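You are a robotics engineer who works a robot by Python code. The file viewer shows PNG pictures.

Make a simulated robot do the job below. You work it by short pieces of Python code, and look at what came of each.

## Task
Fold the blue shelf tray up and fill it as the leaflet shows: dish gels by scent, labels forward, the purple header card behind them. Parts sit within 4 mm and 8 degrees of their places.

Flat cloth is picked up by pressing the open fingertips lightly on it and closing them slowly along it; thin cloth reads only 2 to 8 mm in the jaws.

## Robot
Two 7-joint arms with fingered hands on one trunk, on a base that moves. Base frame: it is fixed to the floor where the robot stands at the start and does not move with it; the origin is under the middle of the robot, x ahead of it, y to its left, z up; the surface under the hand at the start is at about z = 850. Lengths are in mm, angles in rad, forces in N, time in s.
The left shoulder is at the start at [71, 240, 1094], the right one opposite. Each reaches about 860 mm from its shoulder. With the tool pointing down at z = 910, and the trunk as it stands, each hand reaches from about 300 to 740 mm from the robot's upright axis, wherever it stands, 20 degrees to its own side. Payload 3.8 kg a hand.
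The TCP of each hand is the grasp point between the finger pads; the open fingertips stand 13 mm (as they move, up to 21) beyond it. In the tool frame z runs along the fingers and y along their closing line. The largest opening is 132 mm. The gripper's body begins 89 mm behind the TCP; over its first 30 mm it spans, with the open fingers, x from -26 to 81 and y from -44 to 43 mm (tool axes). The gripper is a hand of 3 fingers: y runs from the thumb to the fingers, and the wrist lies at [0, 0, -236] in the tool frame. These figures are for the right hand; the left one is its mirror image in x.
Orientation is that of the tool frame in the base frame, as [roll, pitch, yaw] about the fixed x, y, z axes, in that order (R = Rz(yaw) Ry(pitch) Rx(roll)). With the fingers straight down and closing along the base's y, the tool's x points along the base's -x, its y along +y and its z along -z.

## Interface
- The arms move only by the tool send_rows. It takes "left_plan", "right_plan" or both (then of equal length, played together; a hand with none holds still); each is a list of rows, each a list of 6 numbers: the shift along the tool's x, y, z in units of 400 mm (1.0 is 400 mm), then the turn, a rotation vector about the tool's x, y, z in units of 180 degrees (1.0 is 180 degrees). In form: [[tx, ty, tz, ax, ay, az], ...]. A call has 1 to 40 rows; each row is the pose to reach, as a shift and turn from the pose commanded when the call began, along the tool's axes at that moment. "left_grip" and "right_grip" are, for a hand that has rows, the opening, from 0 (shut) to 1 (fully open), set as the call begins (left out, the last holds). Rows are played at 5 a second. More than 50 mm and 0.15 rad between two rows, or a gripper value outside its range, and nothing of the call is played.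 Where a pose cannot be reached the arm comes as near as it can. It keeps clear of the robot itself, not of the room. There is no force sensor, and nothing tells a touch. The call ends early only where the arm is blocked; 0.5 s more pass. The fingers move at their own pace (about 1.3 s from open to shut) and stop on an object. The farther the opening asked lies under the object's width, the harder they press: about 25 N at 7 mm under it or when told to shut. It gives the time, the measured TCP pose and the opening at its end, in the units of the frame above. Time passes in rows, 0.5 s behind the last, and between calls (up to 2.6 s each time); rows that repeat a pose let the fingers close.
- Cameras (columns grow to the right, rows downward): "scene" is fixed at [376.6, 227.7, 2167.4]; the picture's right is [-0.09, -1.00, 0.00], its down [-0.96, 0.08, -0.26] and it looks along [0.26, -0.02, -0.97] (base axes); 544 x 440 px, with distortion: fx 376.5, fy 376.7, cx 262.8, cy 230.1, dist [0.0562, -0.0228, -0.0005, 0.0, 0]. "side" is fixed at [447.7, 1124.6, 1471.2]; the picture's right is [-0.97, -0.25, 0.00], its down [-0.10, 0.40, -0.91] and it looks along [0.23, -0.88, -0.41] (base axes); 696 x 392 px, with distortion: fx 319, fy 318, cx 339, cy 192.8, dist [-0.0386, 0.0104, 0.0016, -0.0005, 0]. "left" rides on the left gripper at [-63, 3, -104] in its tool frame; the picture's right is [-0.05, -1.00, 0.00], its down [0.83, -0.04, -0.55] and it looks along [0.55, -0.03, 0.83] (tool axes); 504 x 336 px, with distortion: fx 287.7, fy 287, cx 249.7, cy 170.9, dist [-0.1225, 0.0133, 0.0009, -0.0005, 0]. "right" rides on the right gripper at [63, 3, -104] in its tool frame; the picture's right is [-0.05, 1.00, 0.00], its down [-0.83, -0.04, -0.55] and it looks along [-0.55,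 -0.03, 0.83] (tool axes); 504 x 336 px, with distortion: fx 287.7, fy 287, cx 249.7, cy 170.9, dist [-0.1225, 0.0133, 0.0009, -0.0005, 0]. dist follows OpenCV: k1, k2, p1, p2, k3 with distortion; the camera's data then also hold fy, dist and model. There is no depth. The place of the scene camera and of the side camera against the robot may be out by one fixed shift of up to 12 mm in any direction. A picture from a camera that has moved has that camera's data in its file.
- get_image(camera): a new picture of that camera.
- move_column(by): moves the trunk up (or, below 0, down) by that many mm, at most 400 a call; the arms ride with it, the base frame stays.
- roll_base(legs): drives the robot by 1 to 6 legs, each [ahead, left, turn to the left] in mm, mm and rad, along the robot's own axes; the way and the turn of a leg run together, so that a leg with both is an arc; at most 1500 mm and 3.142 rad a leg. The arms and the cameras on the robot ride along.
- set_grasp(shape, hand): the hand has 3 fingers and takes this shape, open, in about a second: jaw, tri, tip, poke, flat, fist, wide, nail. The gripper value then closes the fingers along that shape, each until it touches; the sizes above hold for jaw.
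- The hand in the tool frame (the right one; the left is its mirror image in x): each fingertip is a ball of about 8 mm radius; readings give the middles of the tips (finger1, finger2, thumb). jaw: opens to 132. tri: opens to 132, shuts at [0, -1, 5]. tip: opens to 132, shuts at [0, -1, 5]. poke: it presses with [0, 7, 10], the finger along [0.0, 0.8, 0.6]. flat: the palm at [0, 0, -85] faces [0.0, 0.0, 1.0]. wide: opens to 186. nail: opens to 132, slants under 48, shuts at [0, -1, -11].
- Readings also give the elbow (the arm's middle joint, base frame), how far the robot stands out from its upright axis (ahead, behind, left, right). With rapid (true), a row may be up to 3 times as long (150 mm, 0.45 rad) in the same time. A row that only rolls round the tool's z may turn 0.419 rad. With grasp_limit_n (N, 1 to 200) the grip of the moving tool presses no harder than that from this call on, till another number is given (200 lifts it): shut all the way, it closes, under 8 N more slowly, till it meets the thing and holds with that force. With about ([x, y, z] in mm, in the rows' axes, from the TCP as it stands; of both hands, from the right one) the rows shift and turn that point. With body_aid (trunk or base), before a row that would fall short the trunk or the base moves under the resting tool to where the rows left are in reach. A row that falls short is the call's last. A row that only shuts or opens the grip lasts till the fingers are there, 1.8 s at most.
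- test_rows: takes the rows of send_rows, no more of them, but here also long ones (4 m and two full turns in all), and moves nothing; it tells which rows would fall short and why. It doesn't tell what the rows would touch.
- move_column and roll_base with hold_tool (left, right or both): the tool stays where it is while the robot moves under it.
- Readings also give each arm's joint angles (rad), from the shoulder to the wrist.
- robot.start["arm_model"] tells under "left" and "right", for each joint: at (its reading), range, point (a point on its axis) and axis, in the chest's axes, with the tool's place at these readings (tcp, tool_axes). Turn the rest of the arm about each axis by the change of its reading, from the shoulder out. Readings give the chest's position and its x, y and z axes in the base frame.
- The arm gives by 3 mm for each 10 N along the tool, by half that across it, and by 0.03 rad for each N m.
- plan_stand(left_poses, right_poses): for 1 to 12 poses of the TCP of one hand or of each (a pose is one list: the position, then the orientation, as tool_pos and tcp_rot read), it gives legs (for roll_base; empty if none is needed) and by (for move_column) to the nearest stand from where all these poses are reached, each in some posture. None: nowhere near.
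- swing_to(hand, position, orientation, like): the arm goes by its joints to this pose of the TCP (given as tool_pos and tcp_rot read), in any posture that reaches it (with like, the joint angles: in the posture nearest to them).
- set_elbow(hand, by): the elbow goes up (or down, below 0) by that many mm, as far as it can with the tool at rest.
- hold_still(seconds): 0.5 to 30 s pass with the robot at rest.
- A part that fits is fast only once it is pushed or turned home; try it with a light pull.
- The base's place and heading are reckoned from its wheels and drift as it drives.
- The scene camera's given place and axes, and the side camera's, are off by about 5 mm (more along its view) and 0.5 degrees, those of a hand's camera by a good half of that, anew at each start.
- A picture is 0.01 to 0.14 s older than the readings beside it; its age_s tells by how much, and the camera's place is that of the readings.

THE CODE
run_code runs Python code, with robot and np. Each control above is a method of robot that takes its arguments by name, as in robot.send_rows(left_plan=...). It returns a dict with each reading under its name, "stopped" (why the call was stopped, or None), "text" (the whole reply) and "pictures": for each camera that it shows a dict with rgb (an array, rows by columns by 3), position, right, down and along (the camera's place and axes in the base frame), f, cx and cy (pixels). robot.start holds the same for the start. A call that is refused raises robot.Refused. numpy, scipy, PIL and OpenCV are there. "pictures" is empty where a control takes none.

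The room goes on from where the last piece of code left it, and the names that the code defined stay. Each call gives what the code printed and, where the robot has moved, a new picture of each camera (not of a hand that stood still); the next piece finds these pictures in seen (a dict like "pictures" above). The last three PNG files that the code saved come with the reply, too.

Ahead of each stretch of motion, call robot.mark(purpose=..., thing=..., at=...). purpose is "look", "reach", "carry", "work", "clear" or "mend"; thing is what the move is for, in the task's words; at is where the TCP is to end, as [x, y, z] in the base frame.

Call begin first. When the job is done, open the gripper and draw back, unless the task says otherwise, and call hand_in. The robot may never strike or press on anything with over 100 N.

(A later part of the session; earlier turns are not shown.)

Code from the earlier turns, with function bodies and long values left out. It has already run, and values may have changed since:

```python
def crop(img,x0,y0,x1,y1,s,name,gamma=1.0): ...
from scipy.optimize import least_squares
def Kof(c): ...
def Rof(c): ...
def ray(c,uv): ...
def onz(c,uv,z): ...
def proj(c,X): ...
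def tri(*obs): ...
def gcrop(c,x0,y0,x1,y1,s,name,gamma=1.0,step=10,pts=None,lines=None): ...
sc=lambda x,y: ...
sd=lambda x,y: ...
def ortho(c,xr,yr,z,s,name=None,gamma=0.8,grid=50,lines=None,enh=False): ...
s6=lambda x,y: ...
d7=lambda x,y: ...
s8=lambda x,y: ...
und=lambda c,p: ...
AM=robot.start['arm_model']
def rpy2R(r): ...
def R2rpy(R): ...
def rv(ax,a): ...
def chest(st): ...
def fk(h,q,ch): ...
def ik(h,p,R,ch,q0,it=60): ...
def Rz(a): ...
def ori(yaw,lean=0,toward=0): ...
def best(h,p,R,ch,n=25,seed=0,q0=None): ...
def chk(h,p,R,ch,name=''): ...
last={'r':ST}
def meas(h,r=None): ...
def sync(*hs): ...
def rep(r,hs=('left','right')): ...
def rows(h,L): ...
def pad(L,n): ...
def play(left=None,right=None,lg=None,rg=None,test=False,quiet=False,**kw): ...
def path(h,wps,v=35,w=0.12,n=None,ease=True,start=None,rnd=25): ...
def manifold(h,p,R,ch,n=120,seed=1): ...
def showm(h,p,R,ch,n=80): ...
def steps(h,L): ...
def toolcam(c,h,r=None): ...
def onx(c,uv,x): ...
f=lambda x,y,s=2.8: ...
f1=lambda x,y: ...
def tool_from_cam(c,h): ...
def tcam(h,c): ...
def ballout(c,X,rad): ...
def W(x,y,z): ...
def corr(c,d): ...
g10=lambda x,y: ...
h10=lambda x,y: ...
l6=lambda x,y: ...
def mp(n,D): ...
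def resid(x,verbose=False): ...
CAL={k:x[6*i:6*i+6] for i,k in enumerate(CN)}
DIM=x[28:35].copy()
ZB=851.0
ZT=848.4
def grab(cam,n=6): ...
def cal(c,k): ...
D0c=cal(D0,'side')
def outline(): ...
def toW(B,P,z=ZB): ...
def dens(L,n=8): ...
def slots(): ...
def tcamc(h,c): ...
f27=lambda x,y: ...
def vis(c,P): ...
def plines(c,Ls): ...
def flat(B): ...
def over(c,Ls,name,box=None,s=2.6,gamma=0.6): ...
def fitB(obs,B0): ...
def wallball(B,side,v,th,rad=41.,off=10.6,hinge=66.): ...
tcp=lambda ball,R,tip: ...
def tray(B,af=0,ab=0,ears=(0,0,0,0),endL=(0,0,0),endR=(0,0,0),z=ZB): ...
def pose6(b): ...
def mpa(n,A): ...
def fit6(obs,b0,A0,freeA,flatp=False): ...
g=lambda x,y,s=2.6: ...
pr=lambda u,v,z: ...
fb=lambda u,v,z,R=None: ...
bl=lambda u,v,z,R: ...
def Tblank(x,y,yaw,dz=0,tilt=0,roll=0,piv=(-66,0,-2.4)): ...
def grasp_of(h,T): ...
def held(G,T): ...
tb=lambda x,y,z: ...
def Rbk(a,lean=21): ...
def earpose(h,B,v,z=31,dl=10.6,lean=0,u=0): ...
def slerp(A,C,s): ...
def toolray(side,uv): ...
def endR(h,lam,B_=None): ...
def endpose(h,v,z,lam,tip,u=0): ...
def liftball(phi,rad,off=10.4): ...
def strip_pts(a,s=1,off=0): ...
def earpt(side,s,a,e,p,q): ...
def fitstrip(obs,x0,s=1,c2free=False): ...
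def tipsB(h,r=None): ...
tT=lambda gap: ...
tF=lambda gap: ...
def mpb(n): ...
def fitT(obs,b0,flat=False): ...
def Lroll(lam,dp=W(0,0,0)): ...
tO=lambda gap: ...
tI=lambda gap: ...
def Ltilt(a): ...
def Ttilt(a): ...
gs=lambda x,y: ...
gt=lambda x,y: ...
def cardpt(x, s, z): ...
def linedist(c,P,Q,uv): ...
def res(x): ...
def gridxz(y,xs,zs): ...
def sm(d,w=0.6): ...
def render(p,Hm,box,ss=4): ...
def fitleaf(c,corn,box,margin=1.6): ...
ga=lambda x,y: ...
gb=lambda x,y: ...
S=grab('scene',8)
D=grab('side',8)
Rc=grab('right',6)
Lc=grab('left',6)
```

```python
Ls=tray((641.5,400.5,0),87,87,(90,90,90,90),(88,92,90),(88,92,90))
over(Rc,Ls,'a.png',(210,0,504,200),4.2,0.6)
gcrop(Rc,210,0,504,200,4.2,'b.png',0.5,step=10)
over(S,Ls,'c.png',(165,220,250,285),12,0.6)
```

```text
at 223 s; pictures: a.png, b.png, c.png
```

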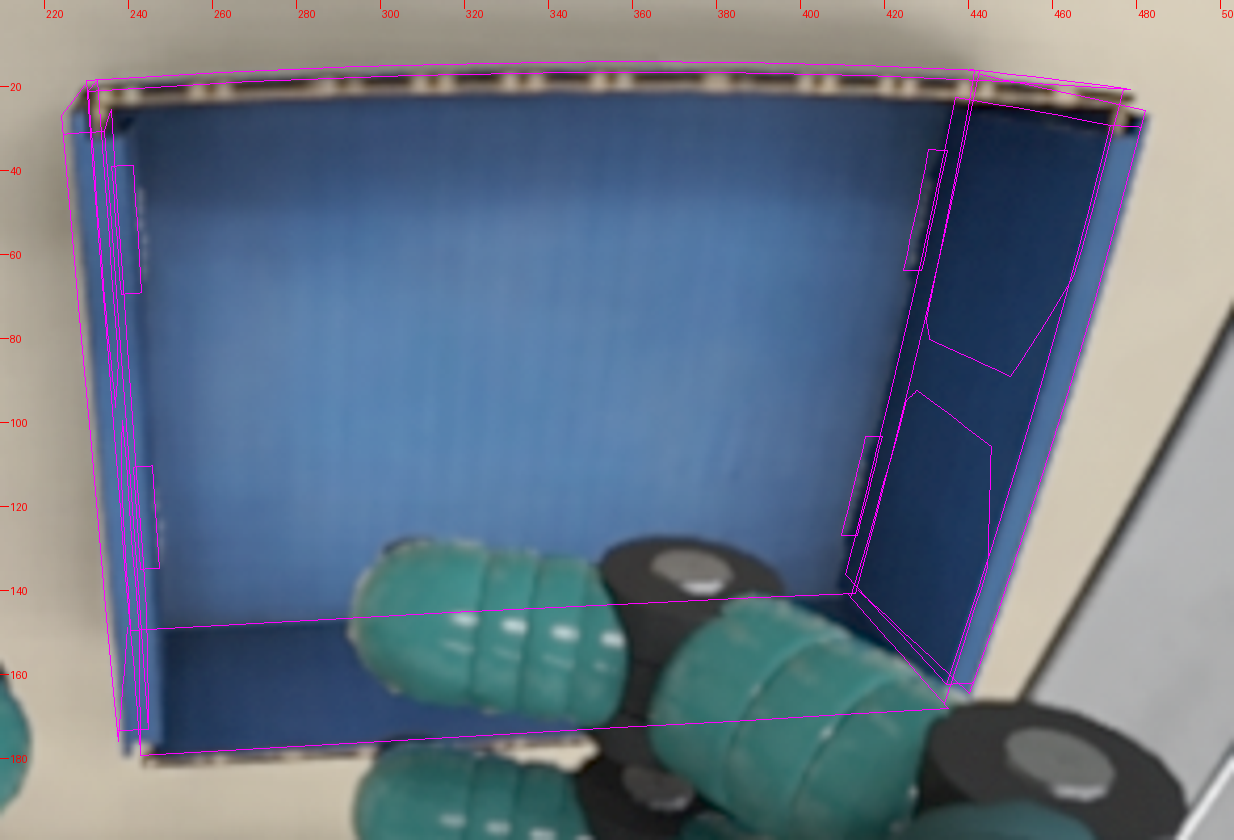

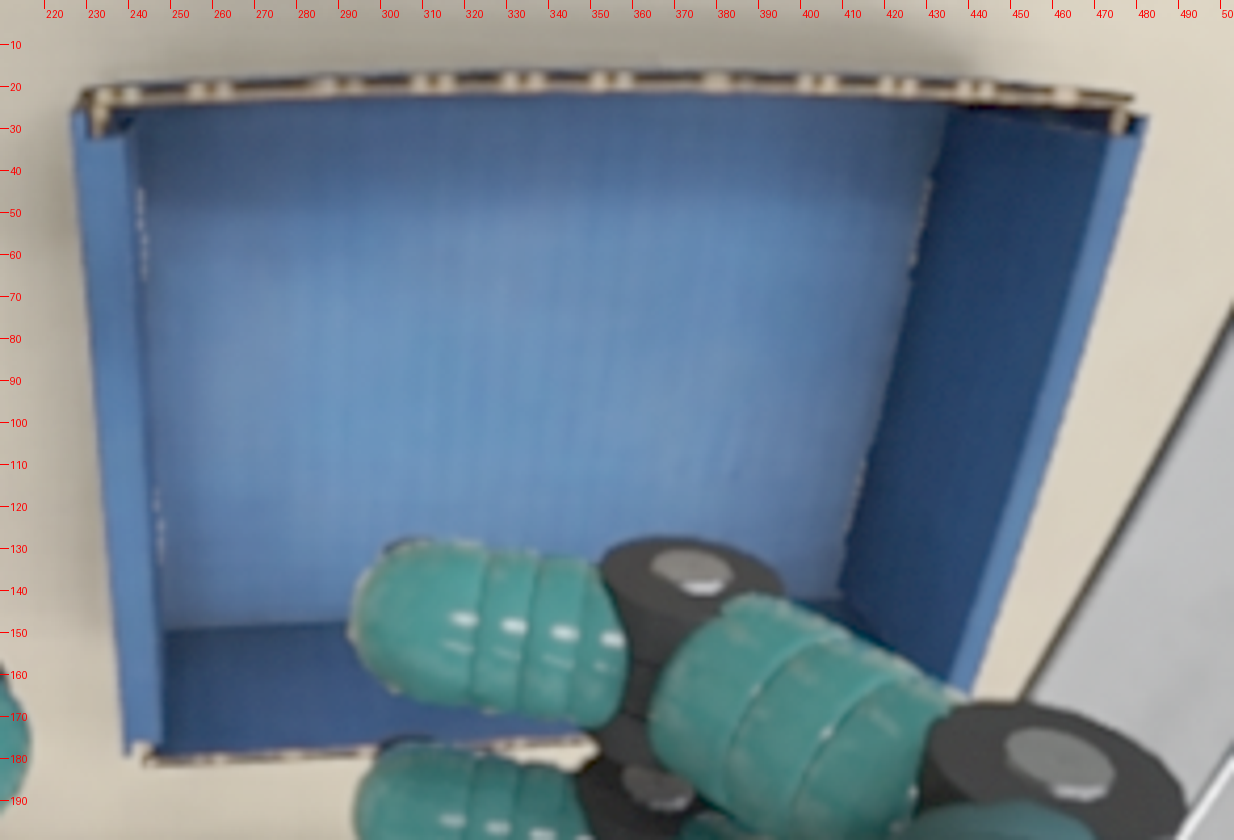

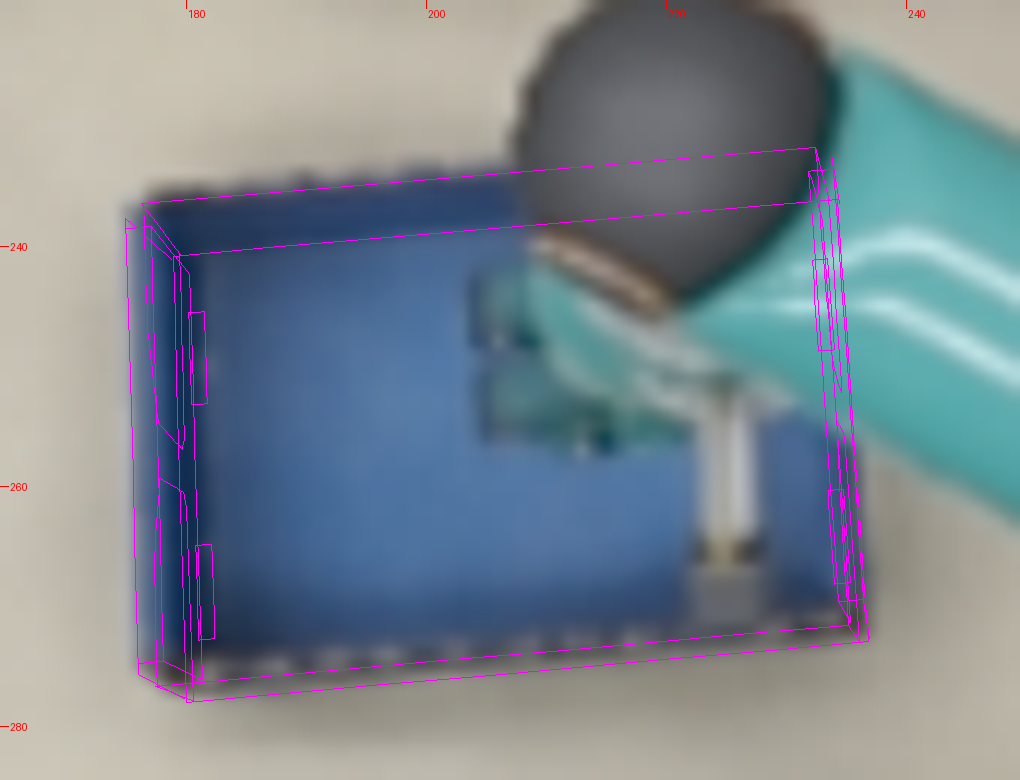

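```python
G4=lambda x,y:(210+x/4.2-.5,y/4.2-.5)
print('cam',Rc['position'])
for n,p,z in [('floor BR',(165,631),851),('floor back',(340,623),851),('floor BL',(840,598),851),('floor FL',(946,113),851),('rslot1',(140,190),851),('rslot1',(146,277),851),('rslot2',(157,490),851),('rslot2',(163,568),851),
  ('lslot1',(930,180),851),('lslot1',(913,265),851),('lslot2',(864,452),851),('lslot2',(845,550),851),
  ('front top in R',(112,105),903),('front top in M',(600,92),903),('front top in L',(1100,105),903),('front top out R',(85,89),903),('front top out M',(600,70),903),('front top out L',(1133,94),903),
  ('back top in R',(160,754),903),('back top in M',(570,736),903),('back top out R',(145,768),903),('back top out M',(570,749),903),
  ('R strip out F',(72,115),905),('R strip in F',(124,140),905),('R strip out B',(124,753),905),('R strip in B',(160,742),905),('L strip out F',(1149,117),905),('L strip in F',(1110,135),905),('L strip out B',(972,690),905),('L strip in B',(948,682),905)]:
    print(n,np.round(onz(Rc,G4(*p),z),1))
```

```text
cam [ 552.2  314.6 1125.1]
floor BR [708.2 311.6 851. ]
floor back [708.8 357.3 851. ]
floor BL [708.7 494.3 851. ]
floor FL [585.  492.3 851. ]
rslot1 [598.4 312.2 851. ]
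rslot1 [617.2 312.3 851. ]
rslot2 [668.6 311.8 851. ]
rslot2 [689.9 312.1 851. ]
lslot1 [599.8 491.7 851. ]
lslot1 [619.4 492.  851. ]
lslot2 [666.5 490.5 851. ]
lslot2 [694.2 492.  851. ]
front top in R [575.3 308.8 903. ]
front top in M [576.  392.7 903. ]
front top in L [576.  490.5 903. ]
front top out R [572.4 304.5 903. ]
front top out M [572.4 392.4 903. ]
front top out L [573.6 497.2 903. ]
back top in R [710.5 309.3 903. ]
back top in M [711.9 403.1 903. ]
back top out R [714.2 305.7 903. ]
back top out M [715.6 403.6 903. ]
R strip out F [576.2 302.  905. ]
R strip in F [580.8 310.5 905. ]
R strip out B [708.2 301.3 905. ]
R strip in B [705.8 309.5 905. ]
L strip out F [577.3 500.3 905. ]
L strip in F [581.  492.7 905. ]
L strip out B [704.1 499.4 905. ]
L strip in B [701.5 492.3 905. ]
at 223 s; pictures: none, as the robot has not moved
```

```python
B=(643.2,401.3,-0.1)
gcrop(Rc,235,200,400,336,7,'a.png',0.8,step=10)
gcrop(D,210,195,310,290,11,'b.png',0.8,step=5)
gcrop(S,175,140,245,225,12,'c.png',0.8,step=5)
```

```text
at 223 s; pictures: a.png, b.png, c.png
```

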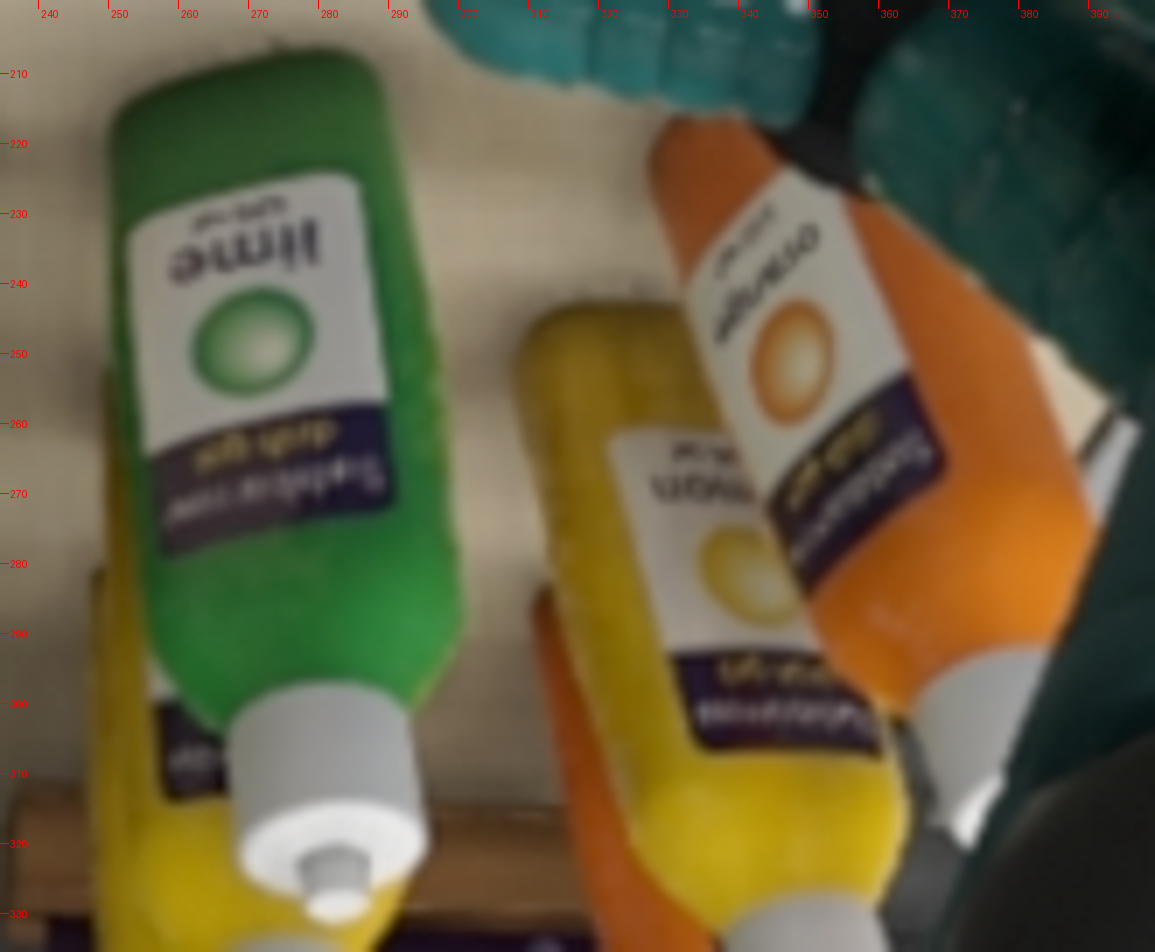

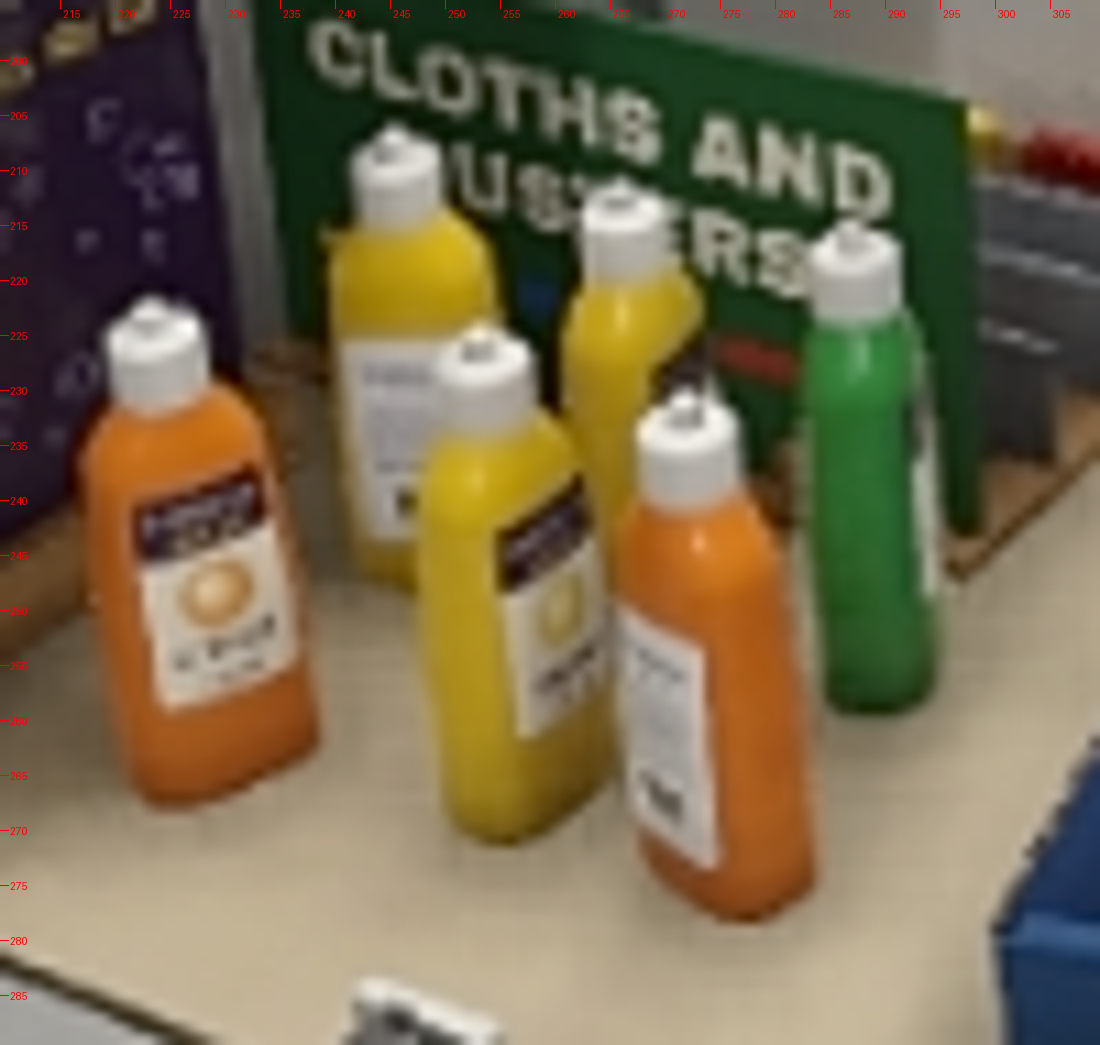

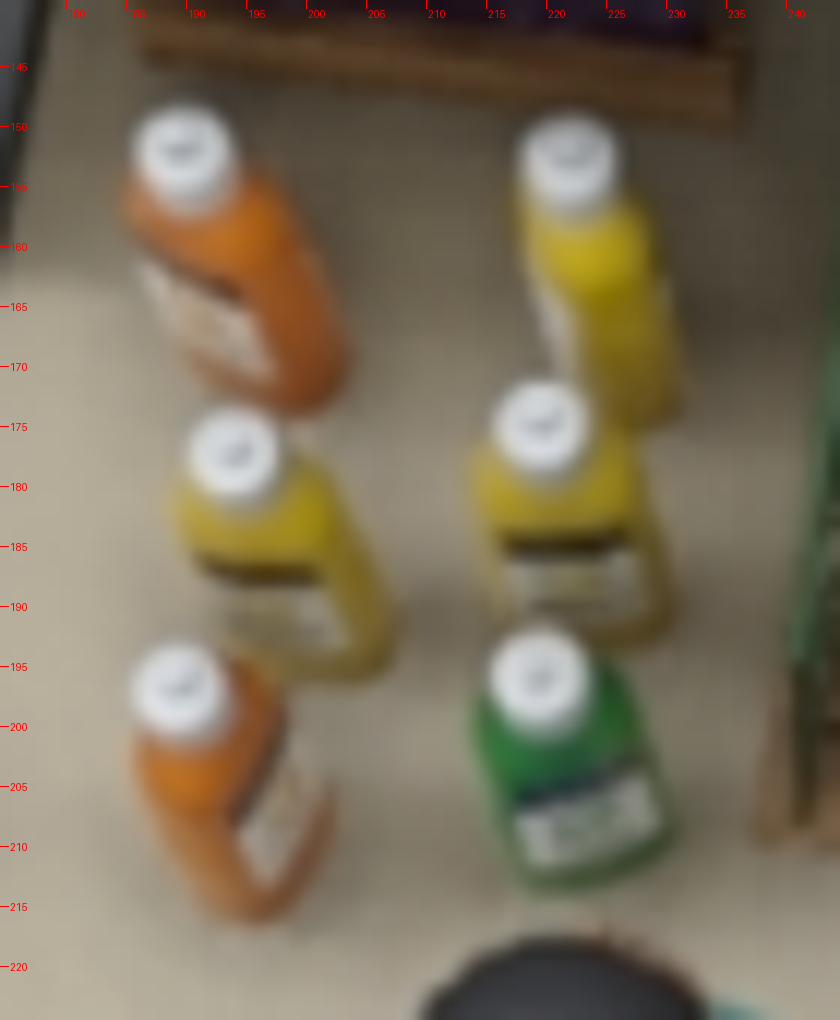

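```python
cR=lambda x,y:(235+x/7-.5,200+y/7-.5); cD=lambda x,y:(210+x/11-.5,195+y/11-.5); cS=lambda x,y:(175+x/12-.5,140+y/12-.5)
# feature names: f/b (front/back) + t/m/b (top, band, bottom) + l/r (as seen facing that label, upright)
def bfeat(n,Q):
    d,w,z0,z1,z2,hc,hn,bw,bz0,bz1=Q
    if n=='cap': return W(0,0,hc)
    if n=='noz': return W(0,0,hn)
    if n=='base': return W(0,0,0)
    s={'l':-1,'r':1,'c':0}[n[2]]
    if n[0]=='f': return W(d,s*w,{'t':z1,'m':z2,'b':z0}[n[1]])
    return W(-d,-s*bw,{'t':bz1,'b':bz0}[n[1]])
OB={'G_mid':[(Rc,cR,dict(fbr=(127,226),fbl=(360,176),fmr=(148,457),fml=(386,405),ftr=(158,558),ftl=(396,508),cap=(333,848),noz=(336,906))),(D,cD,dict(cap=(855,255),noz=(853,228))),(S,cS,dict(cap=(540,672)))],
'Y_l':[(Rc,cR,dict(fbr=(608,432),fmr=(668,652),ftr=(695,753),ftl=(885,758))),(D,cD,dict(ftl=(497,535),ftr=(583,475),fbl=(520,740),fml=(502,592),fmr=(592,535),cap=(484,362),noz=(482,332))),(S,cS,dict(cap=(232,450)))],
'O_mid':[(Rc,cR,dict(fbr=(690,278),fmr=(762,512),fml=(912,372),ftr=(808,597),ftl=(948,468))),(D,cD,dict(btl=(617,603),btr=(703,650),bbr=(718,870),bbl=(640,815),cap=(687,428),noz=(687,398))),(S,cS,dict(cap=(179,686)))],
'O_back':[(D,cD,dict(ftl=(133,508),ftr=(258,465),fbl=(163,712),fbr=(295,665),fml=(142,563),fmr=(268,520),cap=(155,335),noz=(152,305))),(S,cS,dict(cap=(184,148),ftr=(245,285)))],
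'Y_r':[(Rc,cR,dict(ftr=(160,802),fmr=(153,702))),(D,cD,dict(cap=(622,212),noz=(620,185))),(S,cS,dict(cap=(541,423),ftl=(505,540),ftr=(628,530)))],
'Y_back':[(D,cD,dict(cap=(395,160),noz=(394,135),btl=(340,340),bbl=(368,540))),(S,cS,dict(cap=(569,155)))]}
BT={'O_mid':(815.6,430,240),'G_mid':(810.7,333.2,195),'Y_l':(882.2,412.4,170),'Y_r':(883.6,328.9,182),'O_back':(973.8,422.6,135),'Y_back':(961.7,315.8,275)}
nm=list(OB)
def resb(x):
    Q=x[:10]; e=[]
    for i,n in enumerate(nm):
        b=x[10+3*i:13+3*i]
        for c,f,o in OB[n]:
            for k,uv in o.items(): e+=list(proj(c,W(b[0],b[1],ZT)+Rz(b[2])@bfeat(k,Q))-np.array(f(*uv)))
    return np.array(e+[(Q[0]-16.5)*0.5])
so=least_squares(resb,np.r_[[17,19,30,95,80,143,150,19,30,90],np.ravel([BT[n] for n in nm])])
print(np.round(so.x[:10],1)); 
for i,n in enumerate(nm): print(n,np.round(so.x[10+3*i:13+3*i],1))
print(np.round(so.fun,1))
```

```text
[ 15.   18.1  34.7 101.2  83.2 141.7 149.8  17.7  19.4  89.3]
G_mid [812.1 333.6 193.8]
Y_l [884.6 412.8 165.2]
O_mid [816.5 432.  241.3]
O_back [977.1 422.4 142.6]
Y_r [884.8 328.6 180.3]
Y_back [965.1 315.8 280.7]
[ 1.7 -0.3 -1.9 -0.   0.3 -0.1 -0.2  0.1 -0.4 -0.2  0.7 -0.3 -0.4  0.3  0.1  0.4 -0.2 -0.2 -0.2 -0.   0.1  0.3  0.1 -0.1  0.   0.5 -0.3 -0.4  0.4
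  0.3 -0.2  0.2  0.4 -0.2  0.2  0.2  0.   0.2  0.1 -0.6 -0.1 -0.2 -0.3  0.1  0.5  0.   0.3  0.7  0.7 -0.6 -0.2 -0.4 -1.4  1.   0.4 -0.4  0.  -0.3
 -0.4  0.3  0.4  0.2  0.2 -0.1  0.   0.3 -0.2  0.5 -0.1  0.2 -0.2 -0.   0.3 -0.2  0.5 -0.1 -0.1 -0.1 -0.1  0.1  0.2 -0.1 -0.  -0.1 -0.2  0.3  0.3
 -0.2 -0.8 -0.3 -0.3 -0.3  0.1  0.2  0.1  0.2  0.1  0.4  0.2  0.2 -0.5 -0.2 -0.2 -0.3 -0.1  0.2 -0.3  0.3  0.1  0.   0.2 -0.2  0.2  0.1 -0.7]
at 223 s; pictures: none, as the robot has not moved
```

```python
Q=so.x[:10].copy()
for i,n in enumerate(nm): BT[n]=tuple(so.x[10+3*i:13+3*i])
BA,BB,BN,CR=26.,16.5,3.0,13.
def ring(a,b,z,n=2,m=48):
    t=np.linspace(0,2*np.pi,m+1); c,s=np.cos(t),np.sin(t)
    return np.c_[b*np.sign(c)*abs(c)**(2/n),a*np.sign(s)*abs(s)**(2/n),np.full(m+1,z)]
def label(w,z0,z1,sg=1):
    y=np.linspace(-w,w,9); x=sg*(BB*(1-abs(y/BA)**BN)**(1/BN)+0.3)
    return np.vstack([np.c_[x,y,np.full(9,z0)],np.c_[x,y,np.full(9,z1)][::-1],[[x[0],y[0],z0]]])
def bwire(): 
    return [ring(BA-1.5,BB-1.5,0,BN),ring(BA,BB,4,BN),ring(BA,BB,103,BN),ring(CR,CR,120),ring(CR,CR,Q[5]),ring(4,4,Q[6]),label(Q[1],Q[2],Q[3]),label(Q[1],Q[4],Q[4]),label(Q[7],Q[8],Q[9],-1)]
def bT(b,z=ZT): return (W(b[0],b[1],z),Rz(b[2]))
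def bot(T): return [T[0]+L@T[1].T for L in bwire()]
Ls=sum([bot(bT(BT[n])) for n in ('G_mid','Y_l','O_mid')],[])
over(Rc,Ls,'a.png',(235,200,400,336),7,0.8)
over(D,sum([bot(bT(BT[n])) for n in nm],[]),'b.png',(210,195,310,290),11,0.8)
```

```text
at 223 s; pictures: a.png, b.png
```

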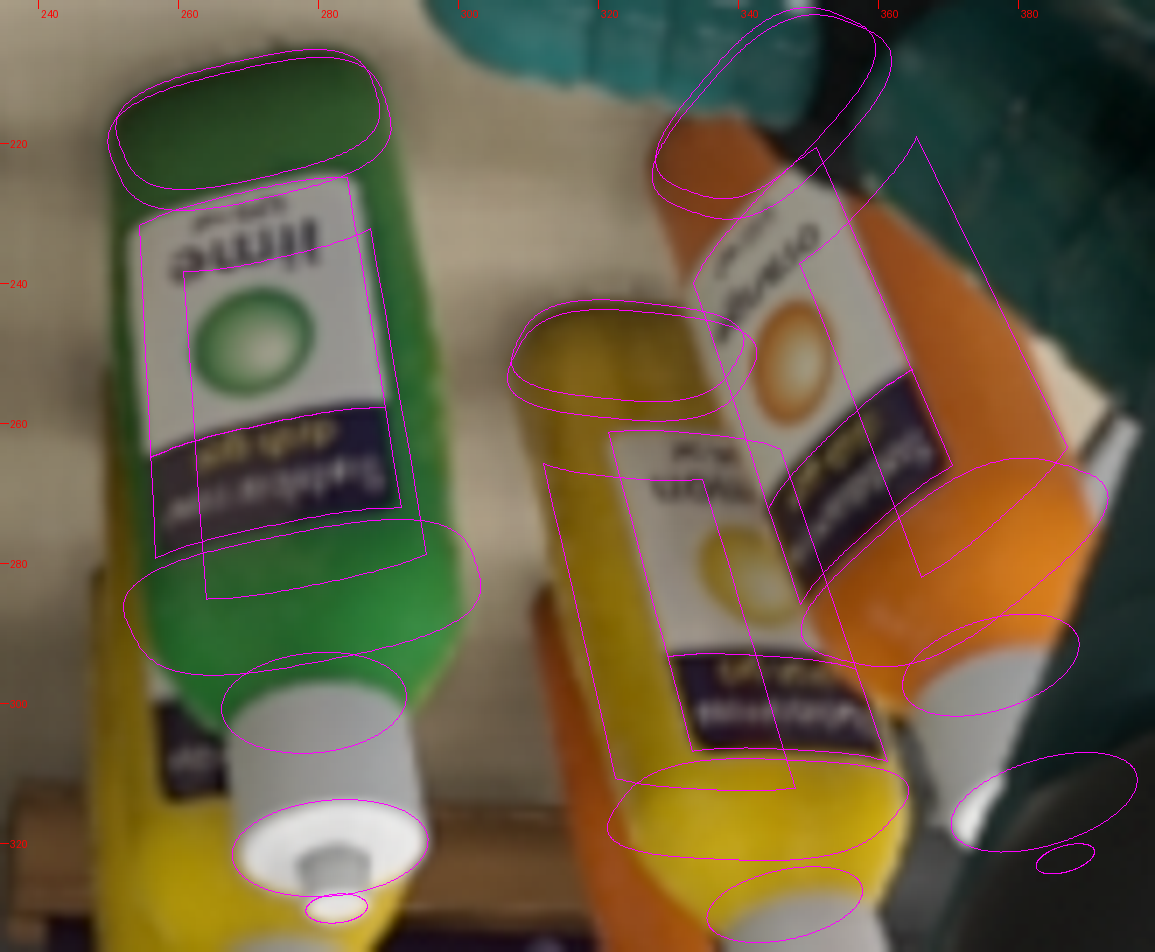

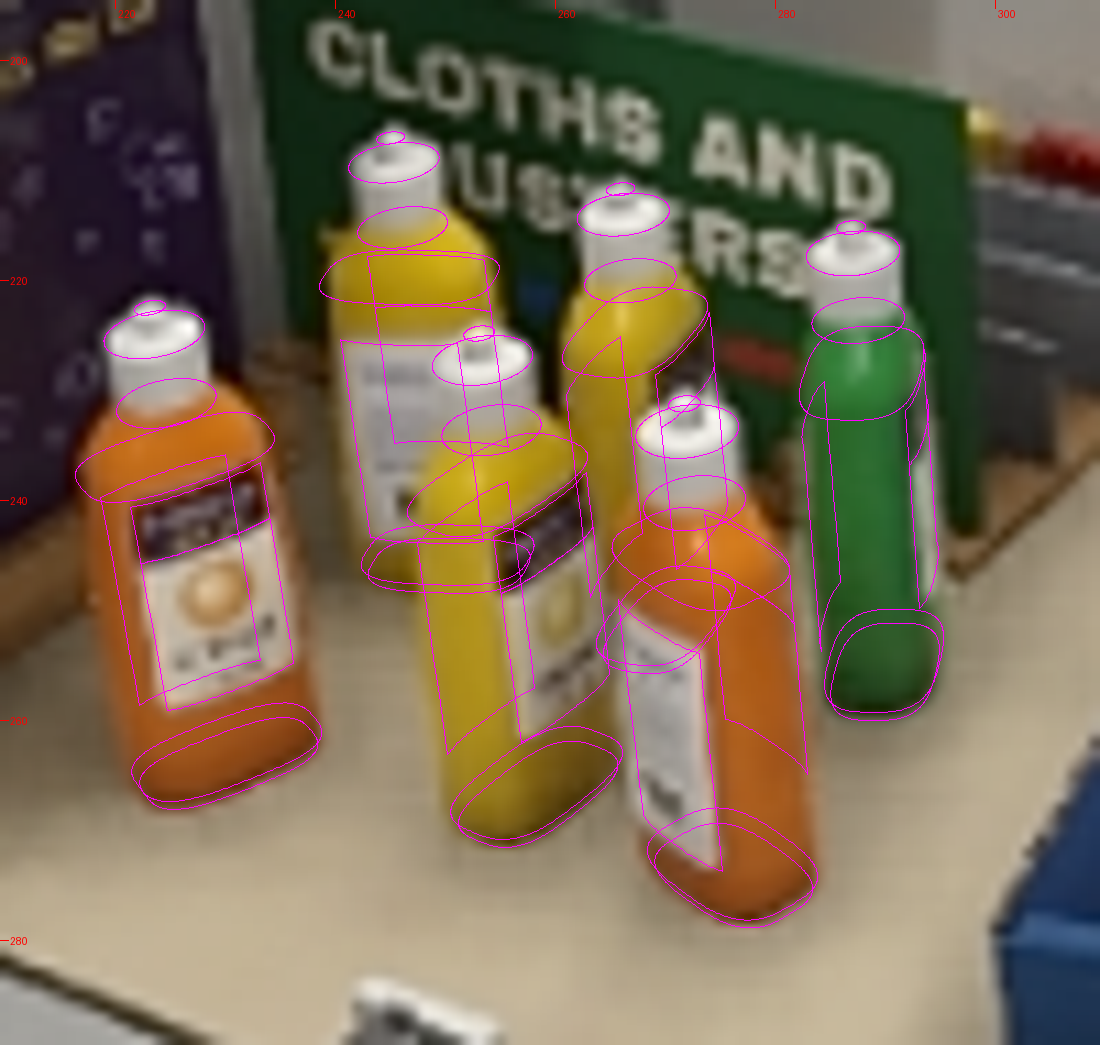

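```python
BB=16.2; CR=12.5
def bwire(): 
    return [ring(BA-1.5,BB-1.5,0,BN),ring(BA-.3,BB,4,BN),ring(23.7,15.5,103,BN),ring(CR,CR,124),ring(CR,CR,Q[5]),ring(4,4,Q[6]),label(Q[1],Q[2],Q[3]),label(Q[1],Q[4],Q[4]),label(Q[7],Q[8],Q[9],-1)]
BT['O_front']=(470,322.6,0); BT['G_front']=(472,193,-45); BT['G_far']=(843,-325,180)
F=sum([bot(bT(BT[n])) for n in ('O_front','G_front')],[])
over(S,F,'a.png',(210,280,290,320),14,0.8)
over(Lc,F,'b.png',(290,235,370,336),9,0.8)
print(proj(D0c,W(470,322,920)),proj(D0c,W(472,193,920)),proj(D0c,W(843,-325,920)))
over(D0c,F,'c.png',(345,215,420,310),10,0.8)
```

```text
[397.8 250.1] [400.5 228.3] [333.5 167.5]
at 223 s; pictures: a.png, b.png, c.png
```

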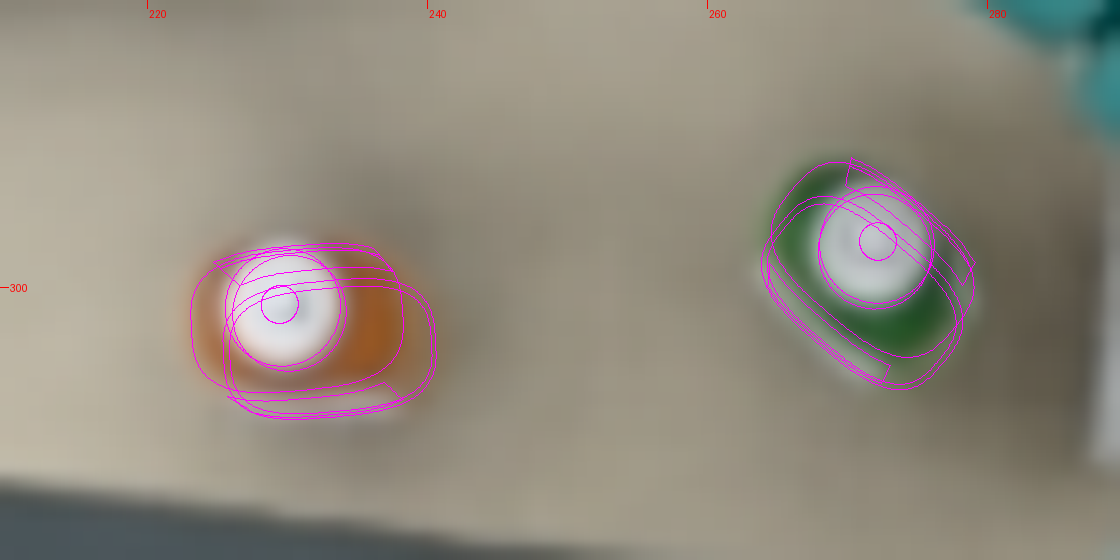

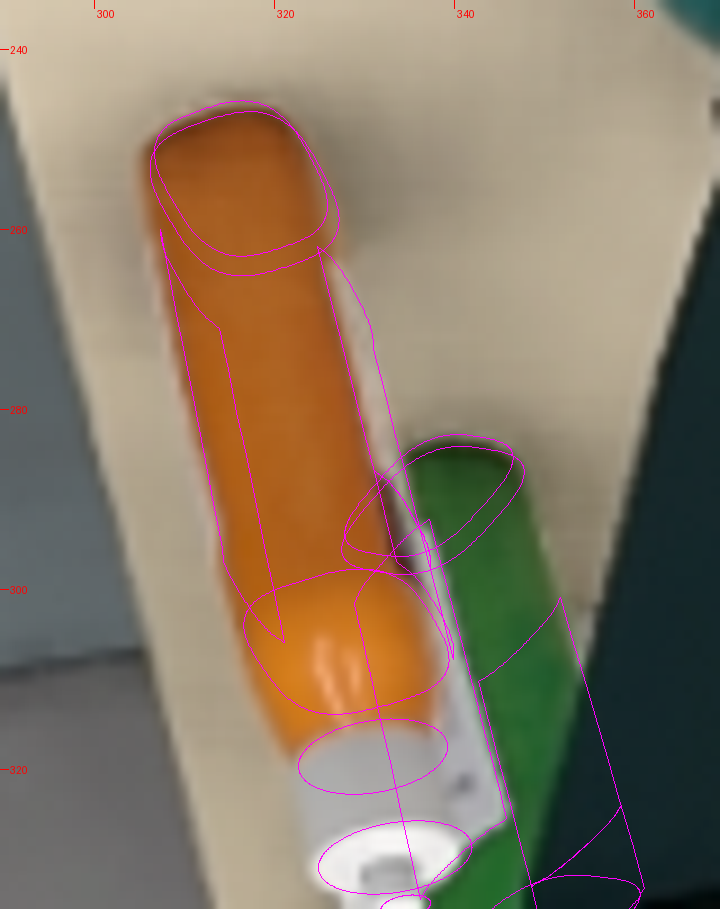

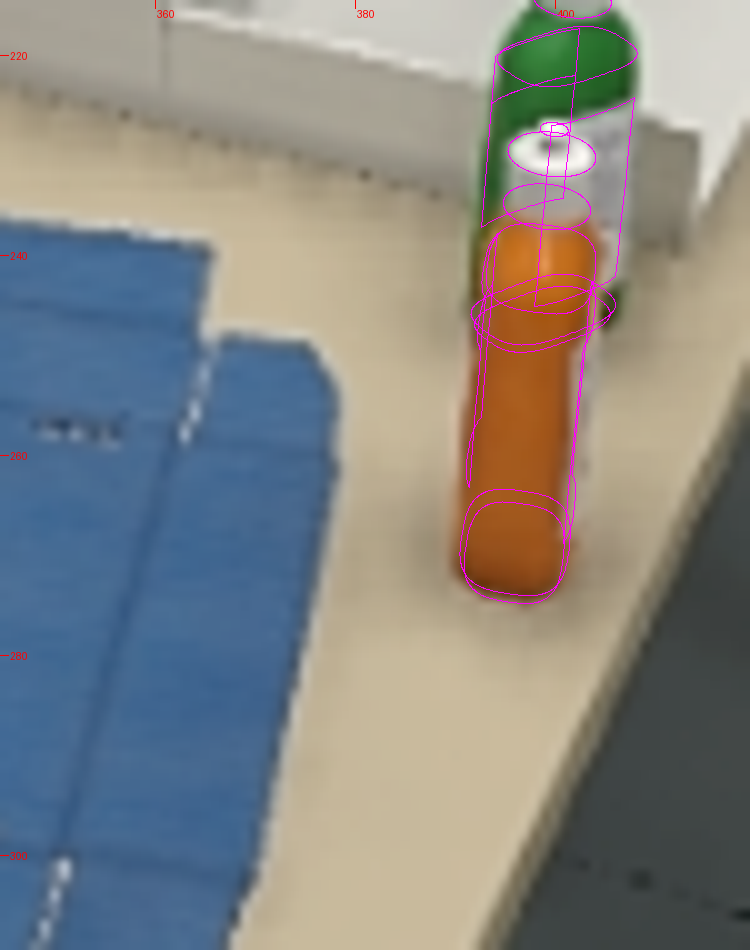

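```python
BT['O_front']=(470,322.8,-6); BT['G_front']=(472.5,194,-46)
UU={'f':-44.3,'m':-3.7,'b':37.3}; VV={'Y':58.2,'G':0,'O':-58.2}
def slot(col,row): return toW(B,(UU[row],VV[col],0))
ZG=138.   # TCP above the bottle's base
def gpose(b,yaw,z=ZT,lean=0,toward=0):
    R=ori(yaw,lean,toward); c=W(b[0],b[1],z+133.5)      # cap middle
    return (c-R@W(0,1.2,4.5),R)
ch=chest(last['r']); q=np.array(last['r']['right_joint angles'])
for n,(p,R) in [('pickO',gpose(BT['O_front'],-6)),('placeO',gpose(slot('O','f'),-180,ZB)),('pickG',gpose(BT['G_front'],-226)),('pickG2',gpose(BT['G_front'],-46)),('placeG',gpose(slot('G','f'),0,ZB)),('placeG2',gpose(slot('G','f'),-180,ZB))]:
    chk('right',p,R,ch,n)
print(AM['right']['range'])
```

```text
pickO right margin 0.20 [1.71, 1.3, -0.79, 2.31, 1.91, -1.8, -0.0] elbow [ 411.8   38.8 1144.8] wrist [ 469.9  321.6 1222.8]
placeO right margin 0.39 [2.38, 1.19, -1.74, 1.82, 2.0, -1.42, 2.61] elbow [ 425.6  102.5 1258.6] wrist [ 598.4  344.3 1225.5]
pickG right margin 0.12 [1.07, 1.58, -0.18, 2.24, 1.89, -1.89, -2.88] elbow [ 304.9  -30.3 1121.8] wrist [ 473.5  195.1 1222.9]
pickG2 right margin 0.26 [1.22, 1.74, -0.41, 2.26, 1.94, -1.72, 0.2] elbow [ 282.6  -31.7 1166.9] wrist [ 471.7  193.2 1222.8]
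placeG right margin 0.50 [2.25, 1.05, -1.52, 1.77, 1.93, -1.51, -0.39] elbow [ 459.3  135.7 1232.9] wrist [ 598.7  400.2 1225.4]
placeG2 right margin 0.33 [2.46, 1.02, -1.81, 1.76, 2.07, -1.35, 2.68] elbow [ 444.1  152.1 1278. ] wrist [ 598.9  402.6 1225.4]
[[-1.15192, 2.96706], [-0.40143, 2.56563], [-2.56563, 2.56563], [0.03491, 2.51327], [-2.86234, 2.86234], [-2.00713, 2.00713], [-3.00197, 3.00197]]
at 223 s; pictures: none, as the robot has not moved
```

```python
pg,Rg=gpose(BT['O_front'],-6)
robot.mark(purpose='reach',thing='orange dish gel',at=pg.tolist())
r=robot.set_grasp(shape='jaw',hand='right'); rep(r,['right'])
Lp=path('right',[(W(590,316,1036),ori(-1)),(pg+W(0,0,50),Rg),(pg,Rg)],v=30,rnd=25)
print(len(Lp),steps('right',Lp),[np.round(p[0]).tolist() for p in Lp])
r=play(right=Lp,rg=52/132)
R78=grab('right',4)
over(R78,bot(bT(BT['O_front'])),'a.png')
```

```text
t 224.3 stopped None
  right [ 620.3  314.5 1014.8] err [ 0.3  0.5 -1.8] rot [ 0.3 -0.2  0.1] gap 130.2 q [2.04, 1.21, -1.23, 1.71, 1.85, -1.71, -0.57] elb [437.9, 80.7, 1197.6]
9 (np.float64(29.016781241101118), 0.02105652640412179) [[610.0, 315.0, 1023.0], [589.0, 316.0, 1032.0], [561.0, 317.0, 1036.0], [532.0, 319.0, 1036.0], [503.0, 320.0, 1036.0], [479.0, 321.0, 1032.0], [470.0, 322.0, 1012.0], [470.0, 322.0, 993.0], [470.0, 322.0, 986.0]]
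t 226.7 stopped None
  right [471.9 322.5 986.3] err [ 2.   0.9 -0.1] rot [-0.1  0.  -0.3] gap 51.7 q [2.08, 1.42, -1.23, 2.31, 1.97, -1.58, -0.08] elb [384.6, 33.4, 1204.9]
at 227 s; pictures: scene, right, side, a.png
```

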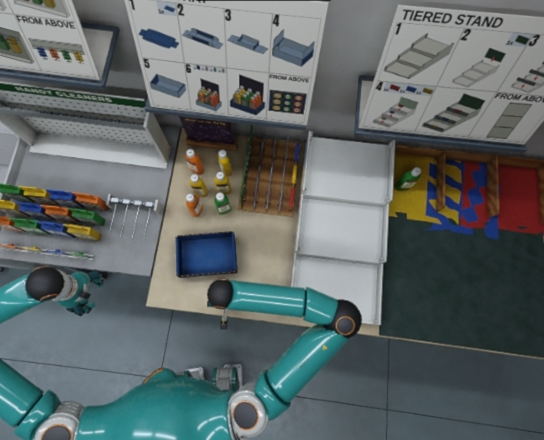

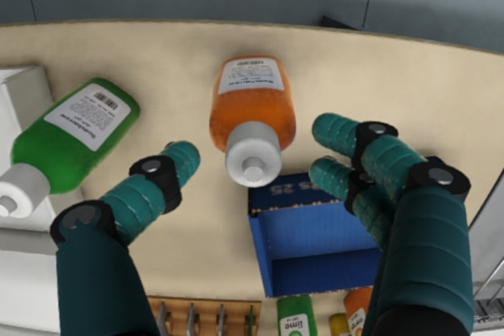

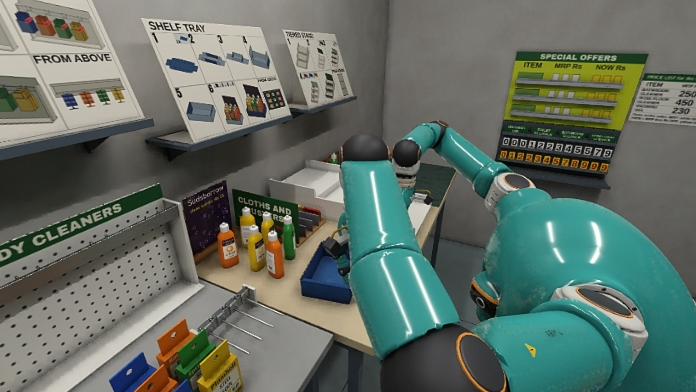

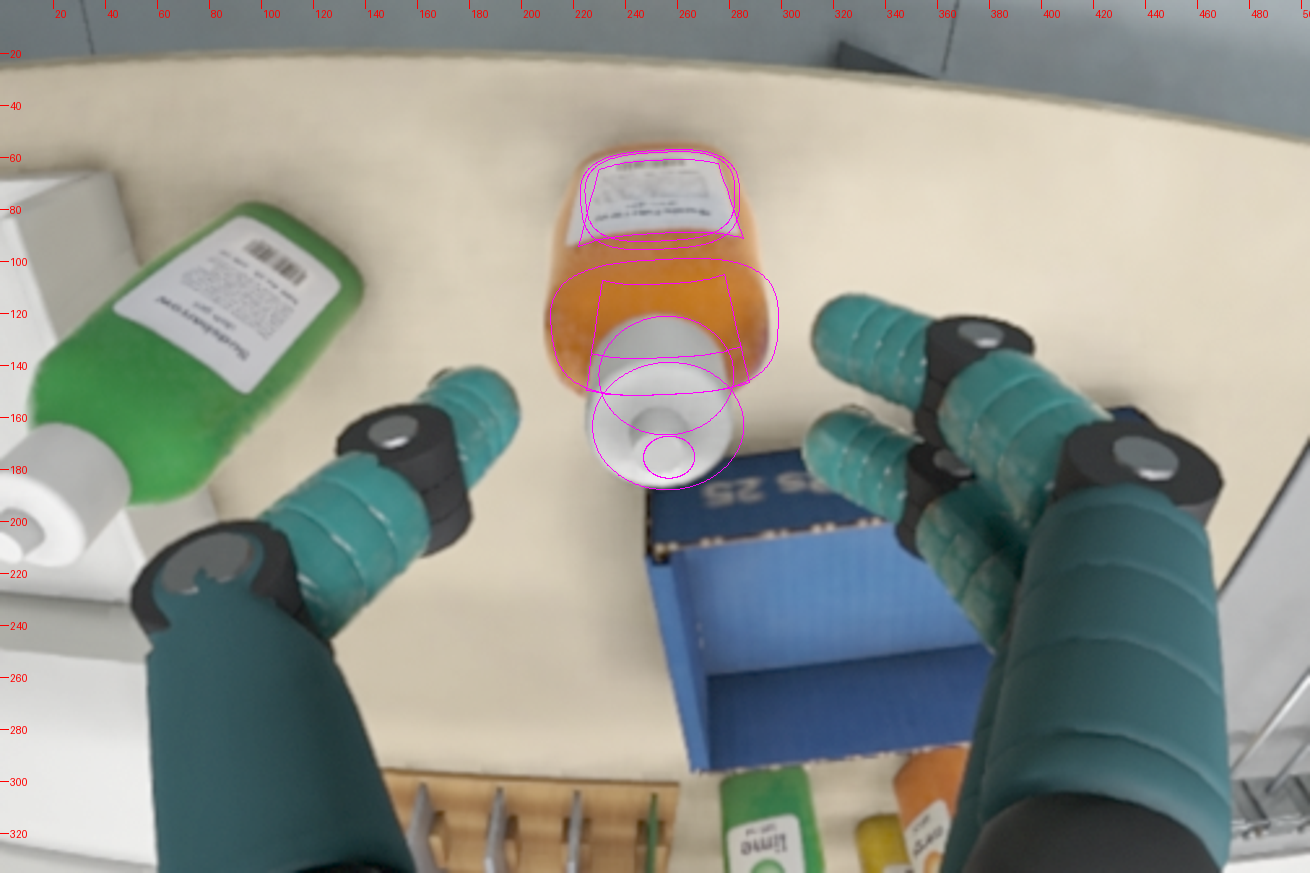

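```python
gcrop(R78,195,45,315,200,6.5,'a.png',1.0,step=10)
gcrop(R78,0,65,150,225,6.5,'b.png',1.0,step=10)
print(last['r']['right_fingertips'])
```

```text
[[11.8, 34.7, 4.8], [-12.5, 34.0, 5.3], [0.2, -34.4, 3.8]]
at 227 s; pictures: a.png, b.png
```

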